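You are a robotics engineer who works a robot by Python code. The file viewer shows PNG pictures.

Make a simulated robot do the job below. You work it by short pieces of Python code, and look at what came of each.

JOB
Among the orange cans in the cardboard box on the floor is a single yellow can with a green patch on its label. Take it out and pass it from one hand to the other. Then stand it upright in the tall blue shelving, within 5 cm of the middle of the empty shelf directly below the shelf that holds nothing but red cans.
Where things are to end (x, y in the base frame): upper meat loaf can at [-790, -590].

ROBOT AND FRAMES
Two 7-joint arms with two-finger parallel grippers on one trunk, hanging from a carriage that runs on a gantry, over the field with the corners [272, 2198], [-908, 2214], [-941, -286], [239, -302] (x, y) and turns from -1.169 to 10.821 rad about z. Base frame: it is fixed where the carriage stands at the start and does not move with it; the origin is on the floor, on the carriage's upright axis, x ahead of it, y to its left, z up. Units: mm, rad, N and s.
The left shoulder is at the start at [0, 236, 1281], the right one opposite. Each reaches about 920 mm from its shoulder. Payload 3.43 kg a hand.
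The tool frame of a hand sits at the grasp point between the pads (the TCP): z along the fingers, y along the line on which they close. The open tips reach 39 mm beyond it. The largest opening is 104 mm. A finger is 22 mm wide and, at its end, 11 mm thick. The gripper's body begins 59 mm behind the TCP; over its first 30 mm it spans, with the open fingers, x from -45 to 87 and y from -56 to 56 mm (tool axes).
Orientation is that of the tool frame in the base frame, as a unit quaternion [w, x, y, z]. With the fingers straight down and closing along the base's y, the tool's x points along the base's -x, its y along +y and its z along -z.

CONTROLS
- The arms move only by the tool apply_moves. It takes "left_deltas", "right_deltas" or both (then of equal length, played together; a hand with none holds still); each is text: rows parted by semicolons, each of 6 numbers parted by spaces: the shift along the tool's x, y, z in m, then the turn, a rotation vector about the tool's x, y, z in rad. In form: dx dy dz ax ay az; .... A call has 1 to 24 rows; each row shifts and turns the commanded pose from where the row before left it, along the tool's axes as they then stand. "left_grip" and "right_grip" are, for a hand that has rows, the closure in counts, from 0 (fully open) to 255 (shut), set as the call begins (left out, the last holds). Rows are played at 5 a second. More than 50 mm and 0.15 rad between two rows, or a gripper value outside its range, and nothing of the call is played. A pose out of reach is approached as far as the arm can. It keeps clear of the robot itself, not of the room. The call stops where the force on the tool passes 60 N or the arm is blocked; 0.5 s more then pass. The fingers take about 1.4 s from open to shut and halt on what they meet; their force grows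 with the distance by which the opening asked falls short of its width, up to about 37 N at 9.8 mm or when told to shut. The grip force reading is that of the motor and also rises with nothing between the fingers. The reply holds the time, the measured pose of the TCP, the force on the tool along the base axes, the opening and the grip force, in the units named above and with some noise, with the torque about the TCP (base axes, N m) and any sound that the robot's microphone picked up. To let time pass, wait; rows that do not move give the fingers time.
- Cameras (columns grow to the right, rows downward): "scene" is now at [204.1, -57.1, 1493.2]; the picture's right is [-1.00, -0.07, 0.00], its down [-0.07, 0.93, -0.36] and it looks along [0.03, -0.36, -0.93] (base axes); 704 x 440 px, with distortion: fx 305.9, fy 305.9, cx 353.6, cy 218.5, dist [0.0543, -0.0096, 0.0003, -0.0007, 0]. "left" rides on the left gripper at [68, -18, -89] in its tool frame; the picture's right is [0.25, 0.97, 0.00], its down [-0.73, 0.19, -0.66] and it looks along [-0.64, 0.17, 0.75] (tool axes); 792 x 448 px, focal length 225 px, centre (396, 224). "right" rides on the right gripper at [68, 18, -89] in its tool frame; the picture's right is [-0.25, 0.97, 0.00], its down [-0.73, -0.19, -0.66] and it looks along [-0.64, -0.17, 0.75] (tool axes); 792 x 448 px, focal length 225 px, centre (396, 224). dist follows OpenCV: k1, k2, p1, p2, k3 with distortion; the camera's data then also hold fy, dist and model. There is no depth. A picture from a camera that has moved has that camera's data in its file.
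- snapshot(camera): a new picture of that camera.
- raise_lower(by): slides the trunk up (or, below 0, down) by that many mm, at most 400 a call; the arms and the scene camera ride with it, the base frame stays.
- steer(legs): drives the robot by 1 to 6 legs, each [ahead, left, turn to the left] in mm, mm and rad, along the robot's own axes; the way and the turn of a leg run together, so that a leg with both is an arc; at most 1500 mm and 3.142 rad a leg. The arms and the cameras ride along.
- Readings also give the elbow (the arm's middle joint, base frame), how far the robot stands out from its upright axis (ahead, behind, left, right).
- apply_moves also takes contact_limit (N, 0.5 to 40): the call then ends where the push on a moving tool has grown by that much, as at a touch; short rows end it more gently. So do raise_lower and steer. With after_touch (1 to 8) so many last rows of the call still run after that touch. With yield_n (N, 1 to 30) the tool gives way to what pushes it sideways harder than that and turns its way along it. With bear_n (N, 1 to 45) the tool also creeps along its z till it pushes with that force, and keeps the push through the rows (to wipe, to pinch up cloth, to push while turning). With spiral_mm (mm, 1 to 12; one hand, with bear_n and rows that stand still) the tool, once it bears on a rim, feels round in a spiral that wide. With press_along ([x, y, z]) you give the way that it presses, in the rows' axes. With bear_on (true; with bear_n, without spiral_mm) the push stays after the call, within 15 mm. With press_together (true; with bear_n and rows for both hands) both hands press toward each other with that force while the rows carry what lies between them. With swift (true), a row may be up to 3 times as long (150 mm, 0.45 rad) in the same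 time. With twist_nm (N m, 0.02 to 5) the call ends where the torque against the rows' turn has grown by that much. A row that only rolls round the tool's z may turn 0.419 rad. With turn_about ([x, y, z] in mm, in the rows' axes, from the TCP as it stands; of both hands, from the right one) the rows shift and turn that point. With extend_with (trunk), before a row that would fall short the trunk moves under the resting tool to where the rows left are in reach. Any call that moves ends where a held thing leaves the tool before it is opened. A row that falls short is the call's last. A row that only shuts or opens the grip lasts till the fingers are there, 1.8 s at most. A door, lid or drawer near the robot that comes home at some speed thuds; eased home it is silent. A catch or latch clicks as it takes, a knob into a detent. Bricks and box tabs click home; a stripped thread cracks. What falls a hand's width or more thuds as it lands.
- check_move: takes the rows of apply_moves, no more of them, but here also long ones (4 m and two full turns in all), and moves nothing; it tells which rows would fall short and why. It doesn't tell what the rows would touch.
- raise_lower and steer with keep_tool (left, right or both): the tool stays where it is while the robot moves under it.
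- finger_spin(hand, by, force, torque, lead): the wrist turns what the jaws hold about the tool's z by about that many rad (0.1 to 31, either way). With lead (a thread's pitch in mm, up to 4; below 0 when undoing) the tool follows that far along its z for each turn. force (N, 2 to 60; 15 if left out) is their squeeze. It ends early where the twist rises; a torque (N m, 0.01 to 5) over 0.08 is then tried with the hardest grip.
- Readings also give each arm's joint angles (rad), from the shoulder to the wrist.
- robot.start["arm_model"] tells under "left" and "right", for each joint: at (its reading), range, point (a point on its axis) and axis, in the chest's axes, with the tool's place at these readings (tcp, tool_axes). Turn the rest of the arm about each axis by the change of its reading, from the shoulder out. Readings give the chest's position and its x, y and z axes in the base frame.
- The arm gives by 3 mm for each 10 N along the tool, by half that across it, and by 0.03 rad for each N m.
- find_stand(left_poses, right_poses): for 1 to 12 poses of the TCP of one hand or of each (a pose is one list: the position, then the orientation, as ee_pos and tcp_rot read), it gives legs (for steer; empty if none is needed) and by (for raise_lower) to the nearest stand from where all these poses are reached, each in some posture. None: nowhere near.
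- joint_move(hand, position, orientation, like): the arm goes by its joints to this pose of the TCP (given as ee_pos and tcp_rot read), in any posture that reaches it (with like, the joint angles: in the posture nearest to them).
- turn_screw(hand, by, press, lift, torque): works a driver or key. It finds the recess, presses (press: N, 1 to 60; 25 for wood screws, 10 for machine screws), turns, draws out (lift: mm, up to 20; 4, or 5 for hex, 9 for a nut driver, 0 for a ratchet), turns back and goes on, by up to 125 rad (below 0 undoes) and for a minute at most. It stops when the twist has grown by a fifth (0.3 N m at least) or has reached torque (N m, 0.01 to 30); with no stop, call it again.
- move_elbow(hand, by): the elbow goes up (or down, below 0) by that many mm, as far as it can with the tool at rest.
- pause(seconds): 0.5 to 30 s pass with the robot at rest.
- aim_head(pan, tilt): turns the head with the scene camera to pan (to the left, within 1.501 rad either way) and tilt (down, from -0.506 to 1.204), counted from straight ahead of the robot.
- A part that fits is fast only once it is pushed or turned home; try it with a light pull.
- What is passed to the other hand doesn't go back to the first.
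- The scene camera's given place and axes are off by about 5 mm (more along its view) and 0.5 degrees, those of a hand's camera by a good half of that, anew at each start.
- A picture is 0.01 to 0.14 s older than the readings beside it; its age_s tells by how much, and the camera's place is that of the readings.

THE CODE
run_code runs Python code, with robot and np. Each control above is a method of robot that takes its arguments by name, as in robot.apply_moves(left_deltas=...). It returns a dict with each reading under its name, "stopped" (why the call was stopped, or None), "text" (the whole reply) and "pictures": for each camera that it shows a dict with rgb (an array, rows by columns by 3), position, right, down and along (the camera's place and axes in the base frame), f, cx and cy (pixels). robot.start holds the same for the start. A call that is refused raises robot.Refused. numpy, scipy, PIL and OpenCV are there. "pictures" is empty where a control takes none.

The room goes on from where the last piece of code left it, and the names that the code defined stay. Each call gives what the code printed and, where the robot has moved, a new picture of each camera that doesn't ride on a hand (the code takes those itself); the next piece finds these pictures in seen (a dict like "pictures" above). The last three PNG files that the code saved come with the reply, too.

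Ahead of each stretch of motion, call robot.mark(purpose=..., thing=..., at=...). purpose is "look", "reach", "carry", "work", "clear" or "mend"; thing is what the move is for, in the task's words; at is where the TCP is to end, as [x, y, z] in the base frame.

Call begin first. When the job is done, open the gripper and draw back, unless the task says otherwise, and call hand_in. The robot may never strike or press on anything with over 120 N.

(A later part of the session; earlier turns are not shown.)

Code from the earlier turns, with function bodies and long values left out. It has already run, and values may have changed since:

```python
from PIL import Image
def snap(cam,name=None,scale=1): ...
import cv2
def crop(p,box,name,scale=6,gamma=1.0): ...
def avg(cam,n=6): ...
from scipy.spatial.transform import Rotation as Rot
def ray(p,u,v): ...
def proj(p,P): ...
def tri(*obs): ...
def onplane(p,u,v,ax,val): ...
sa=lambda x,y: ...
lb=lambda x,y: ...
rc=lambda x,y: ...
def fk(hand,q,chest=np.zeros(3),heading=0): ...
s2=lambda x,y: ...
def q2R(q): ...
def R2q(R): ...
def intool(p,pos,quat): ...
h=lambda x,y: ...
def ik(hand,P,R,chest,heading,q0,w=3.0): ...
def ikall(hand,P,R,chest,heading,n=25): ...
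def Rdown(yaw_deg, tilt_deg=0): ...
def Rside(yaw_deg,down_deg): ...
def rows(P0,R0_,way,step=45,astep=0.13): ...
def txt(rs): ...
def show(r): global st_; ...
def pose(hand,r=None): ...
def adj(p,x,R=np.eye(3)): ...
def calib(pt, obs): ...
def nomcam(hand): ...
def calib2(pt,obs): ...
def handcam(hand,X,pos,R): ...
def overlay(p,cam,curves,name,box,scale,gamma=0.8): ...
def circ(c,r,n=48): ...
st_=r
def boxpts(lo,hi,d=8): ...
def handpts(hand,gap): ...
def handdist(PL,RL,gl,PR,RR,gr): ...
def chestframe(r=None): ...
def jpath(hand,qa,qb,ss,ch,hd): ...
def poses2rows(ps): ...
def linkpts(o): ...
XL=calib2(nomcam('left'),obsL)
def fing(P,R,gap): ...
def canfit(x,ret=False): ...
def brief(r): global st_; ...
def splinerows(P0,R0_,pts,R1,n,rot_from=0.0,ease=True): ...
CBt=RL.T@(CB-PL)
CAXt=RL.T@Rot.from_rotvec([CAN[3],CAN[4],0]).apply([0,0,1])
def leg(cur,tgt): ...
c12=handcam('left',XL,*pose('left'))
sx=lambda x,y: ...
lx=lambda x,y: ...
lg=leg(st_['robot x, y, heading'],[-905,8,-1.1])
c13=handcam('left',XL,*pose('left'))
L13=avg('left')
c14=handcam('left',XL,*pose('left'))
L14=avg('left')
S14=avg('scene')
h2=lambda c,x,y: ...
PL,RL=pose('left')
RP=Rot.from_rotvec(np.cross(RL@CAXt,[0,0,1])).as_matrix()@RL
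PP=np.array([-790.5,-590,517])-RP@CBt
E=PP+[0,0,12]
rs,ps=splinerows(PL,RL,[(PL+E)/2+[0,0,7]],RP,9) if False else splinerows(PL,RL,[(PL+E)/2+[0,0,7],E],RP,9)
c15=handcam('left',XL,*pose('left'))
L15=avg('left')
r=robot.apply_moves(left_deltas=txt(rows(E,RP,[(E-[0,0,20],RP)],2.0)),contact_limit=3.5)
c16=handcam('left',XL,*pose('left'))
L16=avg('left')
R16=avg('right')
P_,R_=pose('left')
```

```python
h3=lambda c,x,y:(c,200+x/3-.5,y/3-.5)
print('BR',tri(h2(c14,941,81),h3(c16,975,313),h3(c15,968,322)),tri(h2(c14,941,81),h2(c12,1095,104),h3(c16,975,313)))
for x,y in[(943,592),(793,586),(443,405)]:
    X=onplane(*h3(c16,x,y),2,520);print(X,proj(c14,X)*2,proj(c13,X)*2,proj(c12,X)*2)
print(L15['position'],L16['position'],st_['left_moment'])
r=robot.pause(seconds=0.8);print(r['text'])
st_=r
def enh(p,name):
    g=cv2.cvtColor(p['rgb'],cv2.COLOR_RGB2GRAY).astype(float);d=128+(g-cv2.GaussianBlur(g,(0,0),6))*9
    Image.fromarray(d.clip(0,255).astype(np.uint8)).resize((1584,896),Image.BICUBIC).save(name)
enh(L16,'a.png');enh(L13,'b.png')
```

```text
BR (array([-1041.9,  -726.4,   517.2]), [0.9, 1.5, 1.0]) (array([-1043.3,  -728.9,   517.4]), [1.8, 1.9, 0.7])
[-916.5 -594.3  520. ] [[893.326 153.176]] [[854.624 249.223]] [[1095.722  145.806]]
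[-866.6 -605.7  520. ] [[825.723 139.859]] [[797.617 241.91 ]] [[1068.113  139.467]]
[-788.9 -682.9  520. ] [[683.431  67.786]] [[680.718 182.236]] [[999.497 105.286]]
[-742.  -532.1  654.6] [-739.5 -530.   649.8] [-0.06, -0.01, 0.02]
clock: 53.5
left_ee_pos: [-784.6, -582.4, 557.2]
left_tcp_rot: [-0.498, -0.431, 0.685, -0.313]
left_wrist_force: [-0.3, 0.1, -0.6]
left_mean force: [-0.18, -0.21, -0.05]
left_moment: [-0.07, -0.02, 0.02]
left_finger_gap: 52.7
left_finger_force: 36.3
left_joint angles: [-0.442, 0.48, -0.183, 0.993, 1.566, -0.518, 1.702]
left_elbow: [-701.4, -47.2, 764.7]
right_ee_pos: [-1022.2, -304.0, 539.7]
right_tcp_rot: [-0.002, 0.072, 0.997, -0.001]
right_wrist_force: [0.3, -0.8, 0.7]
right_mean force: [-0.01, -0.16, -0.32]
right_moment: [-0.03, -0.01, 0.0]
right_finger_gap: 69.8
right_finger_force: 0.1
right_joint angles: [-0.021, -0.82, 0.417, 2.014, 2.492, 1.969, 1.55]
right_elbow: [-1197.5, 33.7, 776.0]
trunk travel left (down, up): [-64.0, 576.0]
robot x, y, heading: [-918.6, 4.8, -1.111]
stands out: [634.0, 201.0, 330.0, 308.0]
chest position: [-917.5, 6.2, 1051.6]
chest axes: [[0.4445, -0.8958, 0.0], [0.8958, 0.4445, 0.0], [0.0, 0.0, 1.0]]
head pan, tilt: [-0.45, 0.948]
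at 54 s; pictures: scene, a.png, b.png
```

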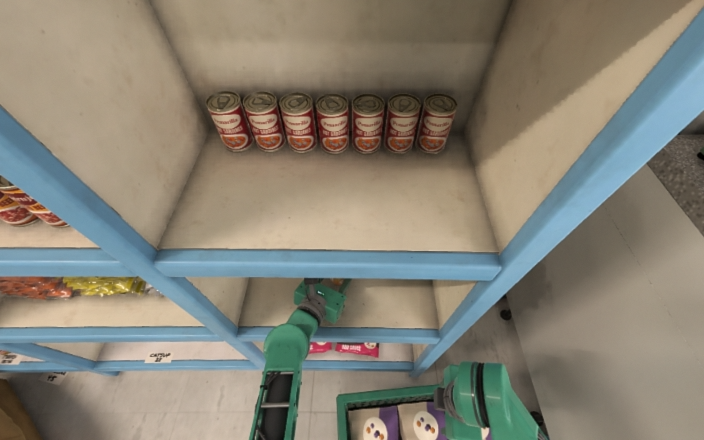

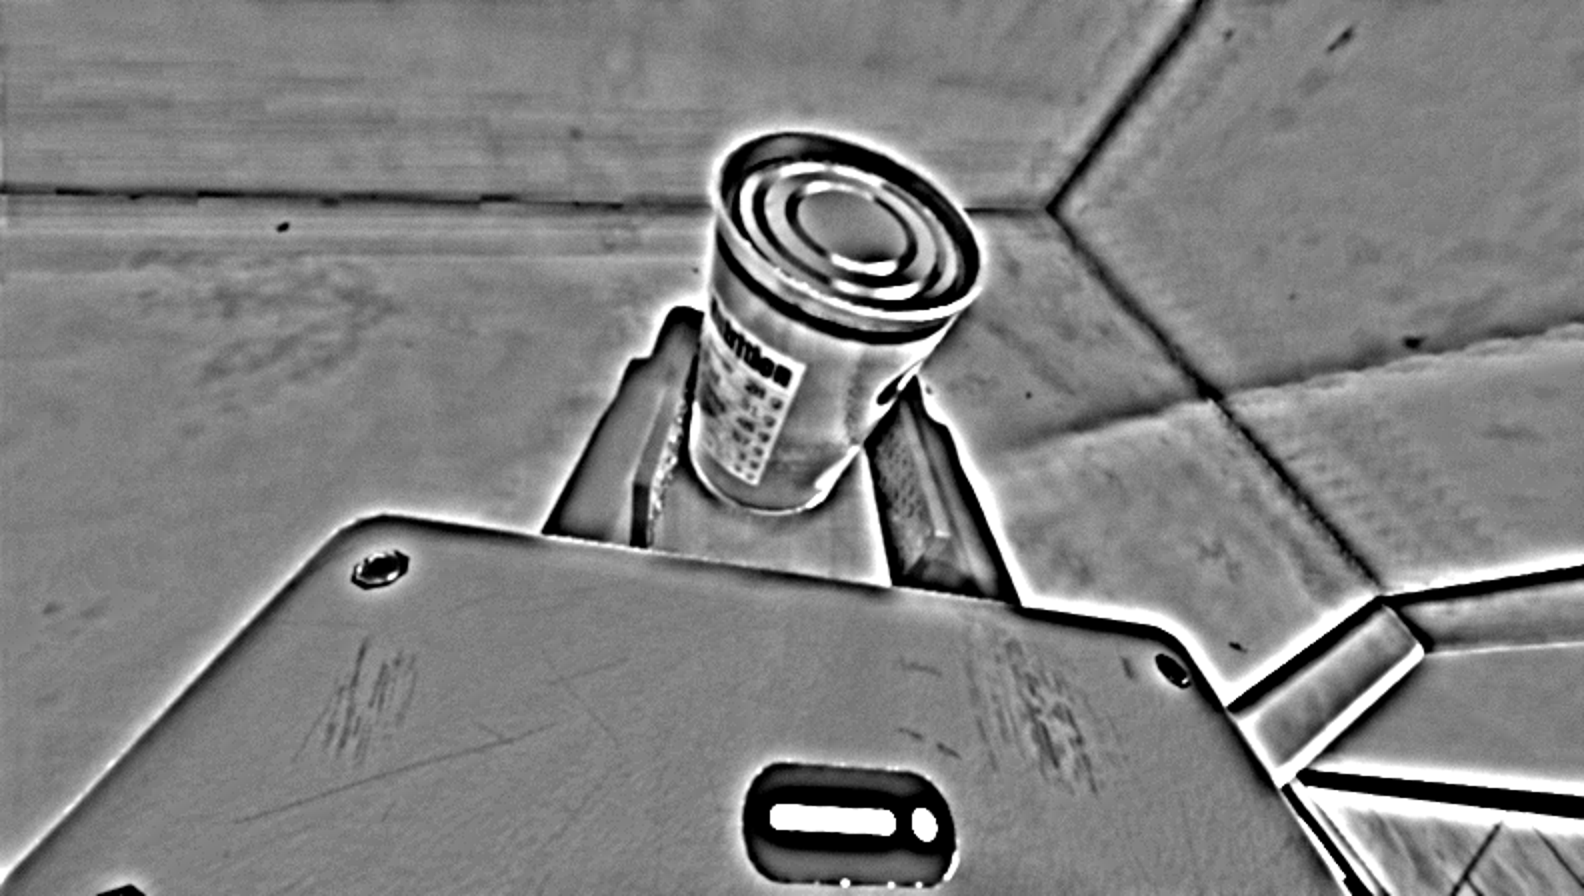

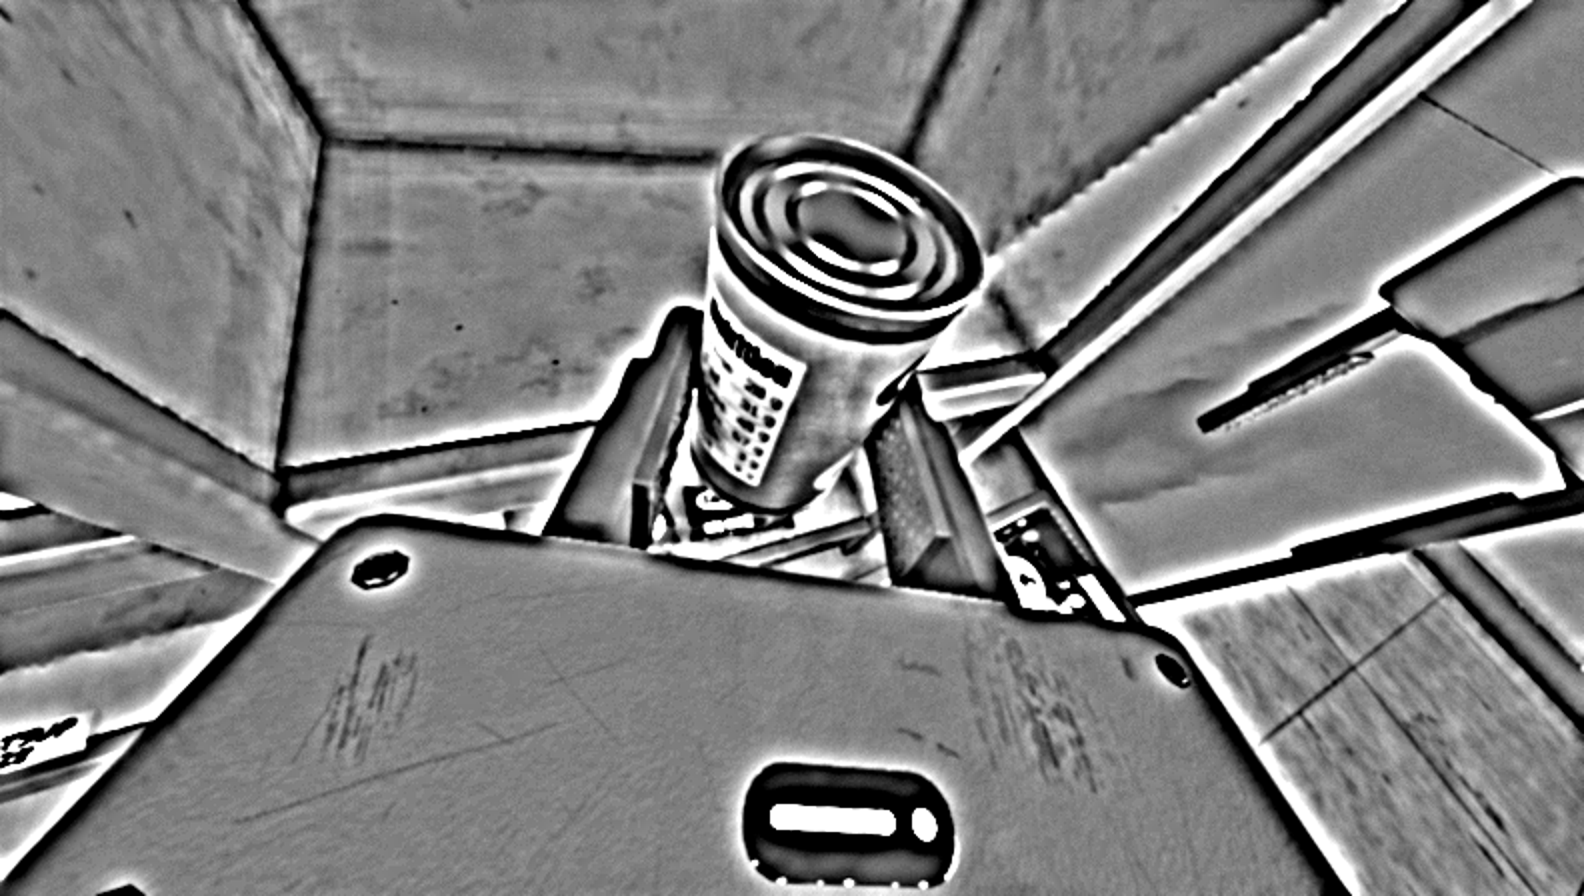

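```python
print('FR',tri(h2(c13,1036,354),h2(c14,1116,278),h2(c16,1381,600)))
dn=[float(v) for v in RP.T@[0,0,-1]]
r=robot.apply_moves(left_deltas=txt([np.zeros(6)]*4),bear_n=3,press_along=dn);brief(r)
print([l for l in r['text'].split('\n') if 'mean' in l or 'moment' in l or 'bear' in l or 'crept' in l])
P_,R_=pose('left');print('can bottom',P_+R_@CBt)
L17=avg('left');crop(L17,(200,0,600,320),'a.png',3,0.8)
```

```text
FR (array([-1036. ,  -462.4,   516.7]), [0.6, 1.0, 0.4])
stopped None
  left [[-784.5, -582.8, 557.2], [-0.499, -0.431, 0.684, -0.312], [-0.1, 0.2, 2.0], 52.7, 35.9, [-0.44, 0.478, -0.183, 0.993, 1.566, -0.522, 1.703]]
  right [[-1022.6, -302.6, 540.0], [-0.002, 0.072, 0.997, -0.001], [0.4, 0.6, -0.2], 69.8, 0.1, [-0.021, -0.82, 0.417, 2.012, 2.494, 1.969, 1.55]]
  [-918.6, 4.7, -1.111] [-917.6, 5.8, 1051.6] [635.0, 201.0, 330.0, 308.0] []
['left_mean force: [-0.17, 1.34, 3.0]', 'left_moment: [-0.12, 0.02, -0.03]', 'right_mean force: [0.14, 0.39, -0.27]', 'right_moment: [0.01, 0.02, 0.0]']
can bottom [-789.589 -592.073  523.308]
at 55 s; pictures: scene, a.png
```

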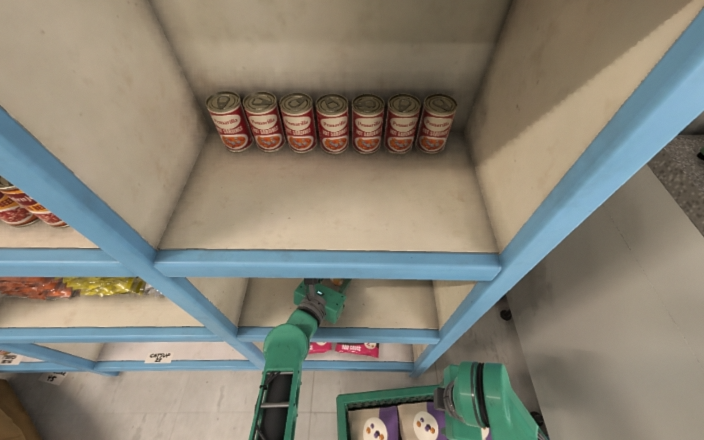

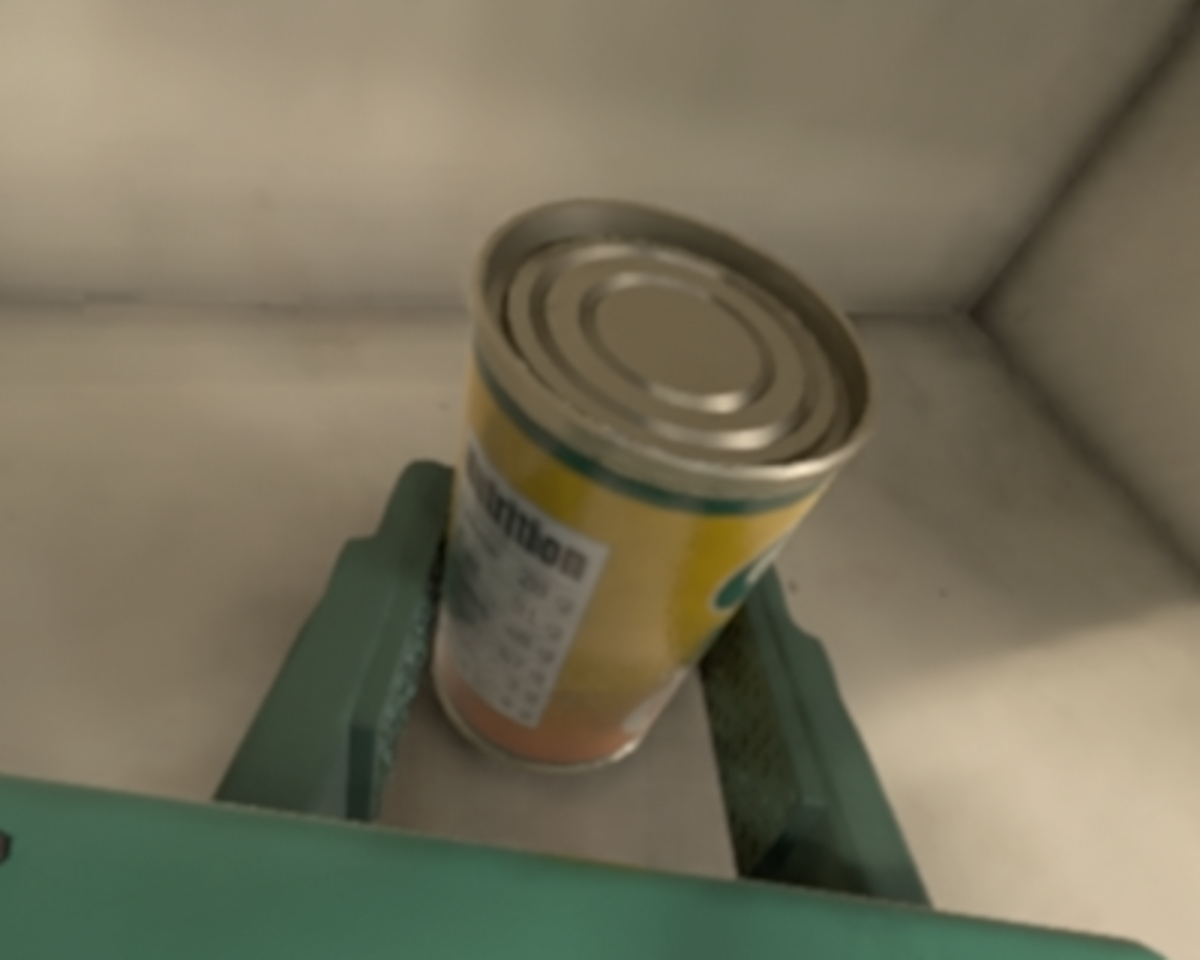

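```python
PL,RL=pose('left')
OUT=np.array([-722,-355,590.])
robot.mark(purpose='clear',thing='yellow can standing on the shelf',at=list(map(float,OUT)))
r=robot.apply_moves(left_deltas='0 0 0 0 0 0',left_grip=0);brief(r)
assert r['left_finger_gap']>95
c18=handcam('left',XL,*pose('left'));L18=avg('left')
rs,ps=splinerows(PL,RL,[PL-35*RL[:,2],PL-70*RL[:,2],OUT],RL,9)
r=robot.apply_moves(left_deltas=txt(rs));brief(r)
c19=handcam('left',XL,*pose('left'));L19=avg('left');S19=avg('scene')
crop(L18,(200,0,600,320),'a.png',3,0.8)
overlay(L19,c19,[(circ([-790,-590,521],50),(255,0,0)),(circ([-790,-590,605],26.5,24),(0,0,255))],'b.png',(0,0,792,448),2)
crop(S19,(200,230,500,440),'c.png',4,0.8)
```

```text
stopped None
  left [[-784.4, -582.2, 554.5], [-0.497, -0.432, 0.685, -0.31], [-0.8, 0.6, 0.4], 103.2, 0.1, [-0.44, 0.48, -0.182, 0.99, 1.555, -0.524, 1.716]]
  right [[-1021.9, -303.9, 540.9], [-0.002, 0.072, 0.997, -0.001], [0.0, -0.9, 0.9], 69.8, 0.0, [-0.021, -0.82, 0.417, 2.014, 2.492, 1.969, 1.55]]
  [-918.6, 4.8, -1.111] [-917.5, 6.4, 1051.6] [660.0, 201.0, 330.0, 308.0] []
stopped None
  left [[-722.0, -354.1, 591.6], [-0.498, -0.432, 0.685, -0.311], [-0.1, 0.0, 0.6], 103.2, 0.1, [-0.208, -0.339, -0.051, 1.859, 1.421, -0.838, 2.011]]
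  right [[-1021.9, -304.4, 541.0], [-0.002, 0.072, 0.997, -0.001], [-0.6, 0.9, 0.2], 69.8, 0.1, [-0.021, -0.82, 0.417, 2.012, 2.494, 1.969, 1.55]]
  [-918.6, 4.8, -1.111] [-917.5, 6.0, 1051.6] [484.0, 201.0, 320.0, 308.0] []
at 58 s; pictures: scene, a.png, b.png, c.png
```

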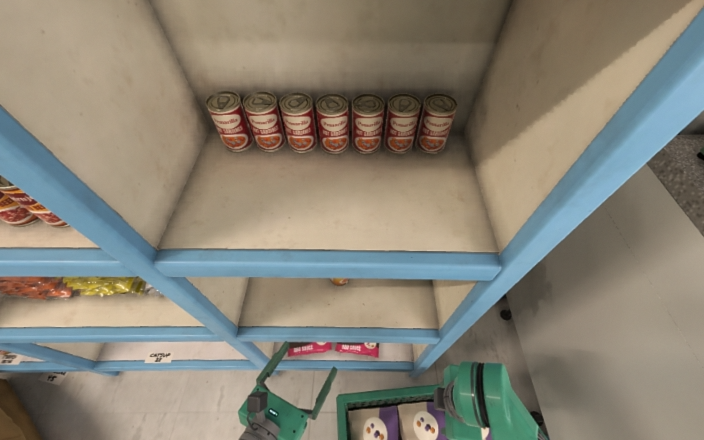

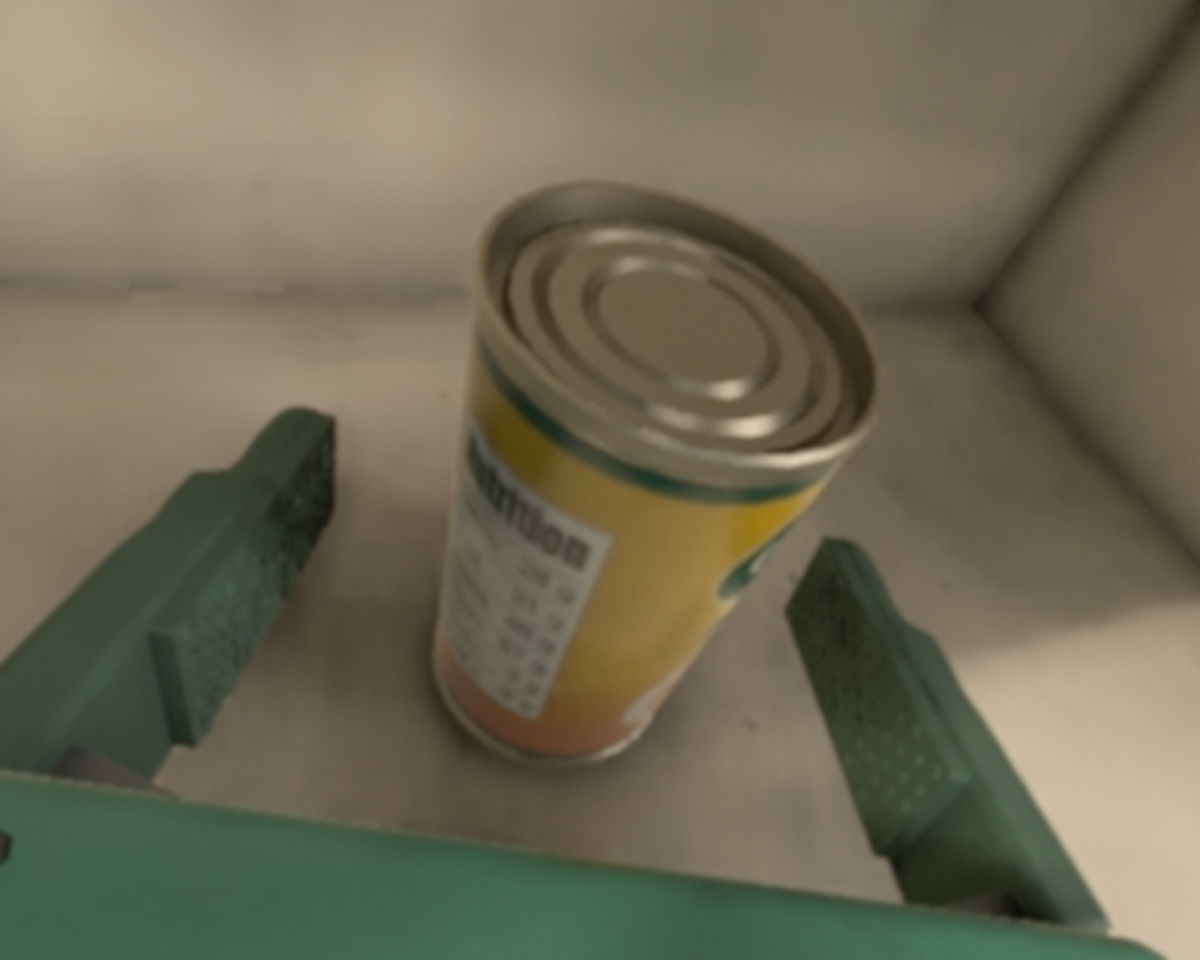

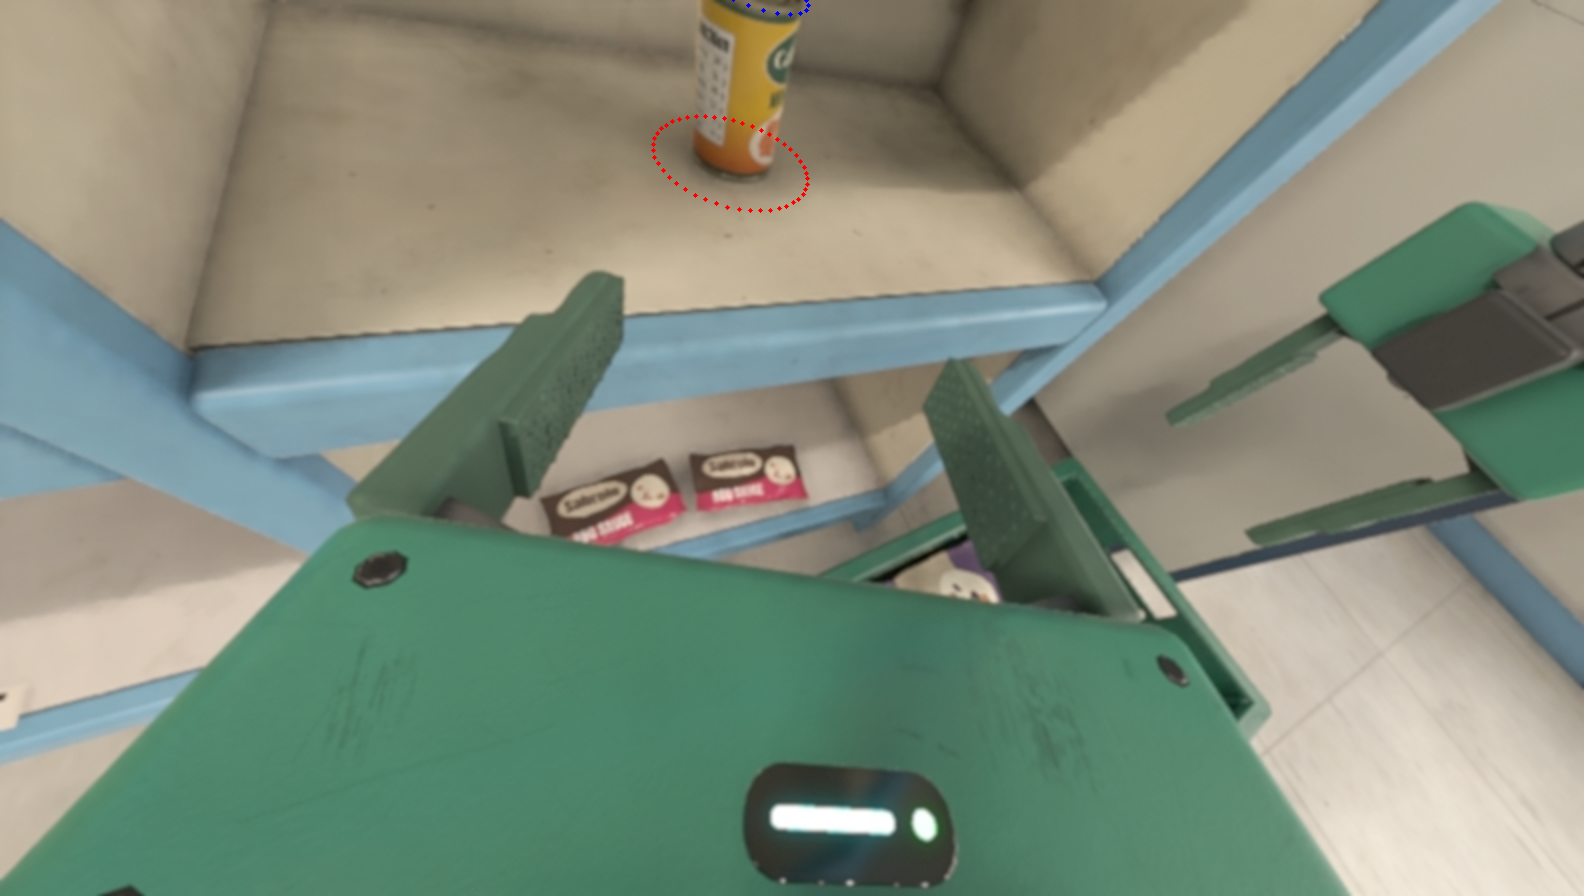

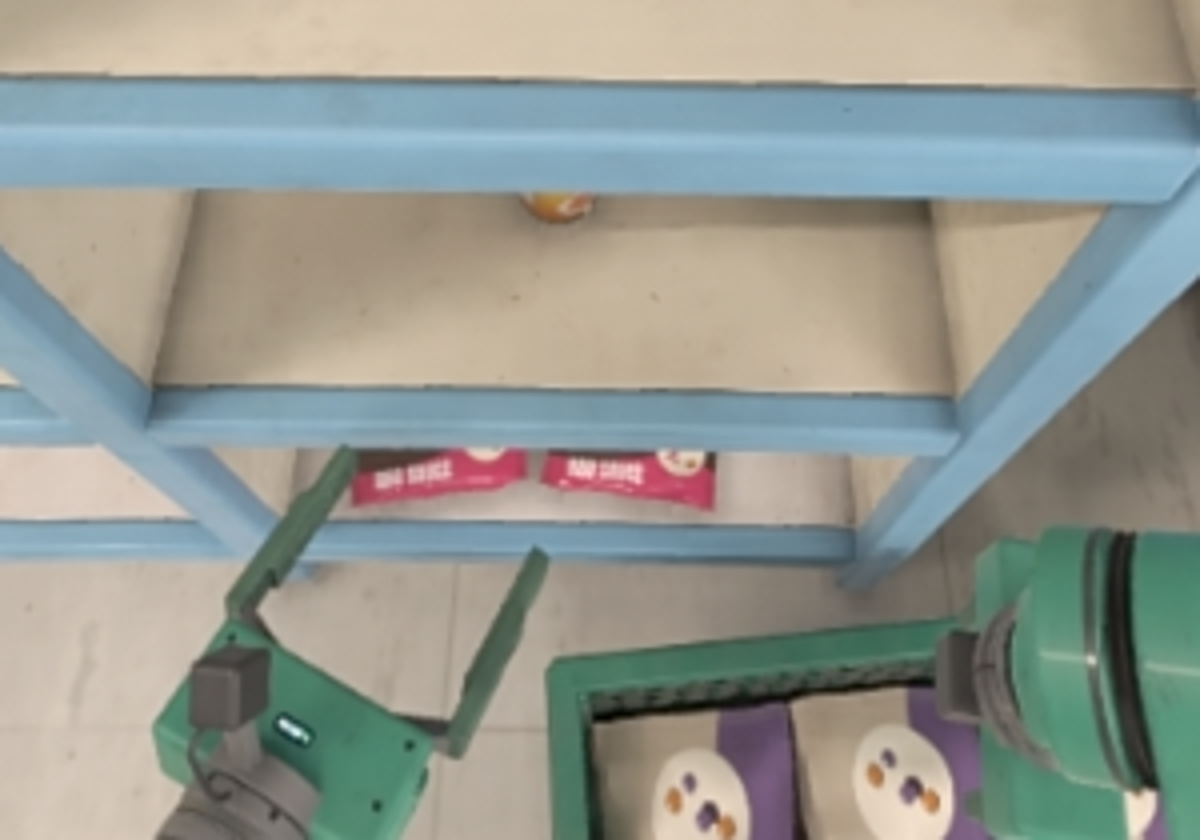

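Request:
hand_in()

```text
Handed in.
```

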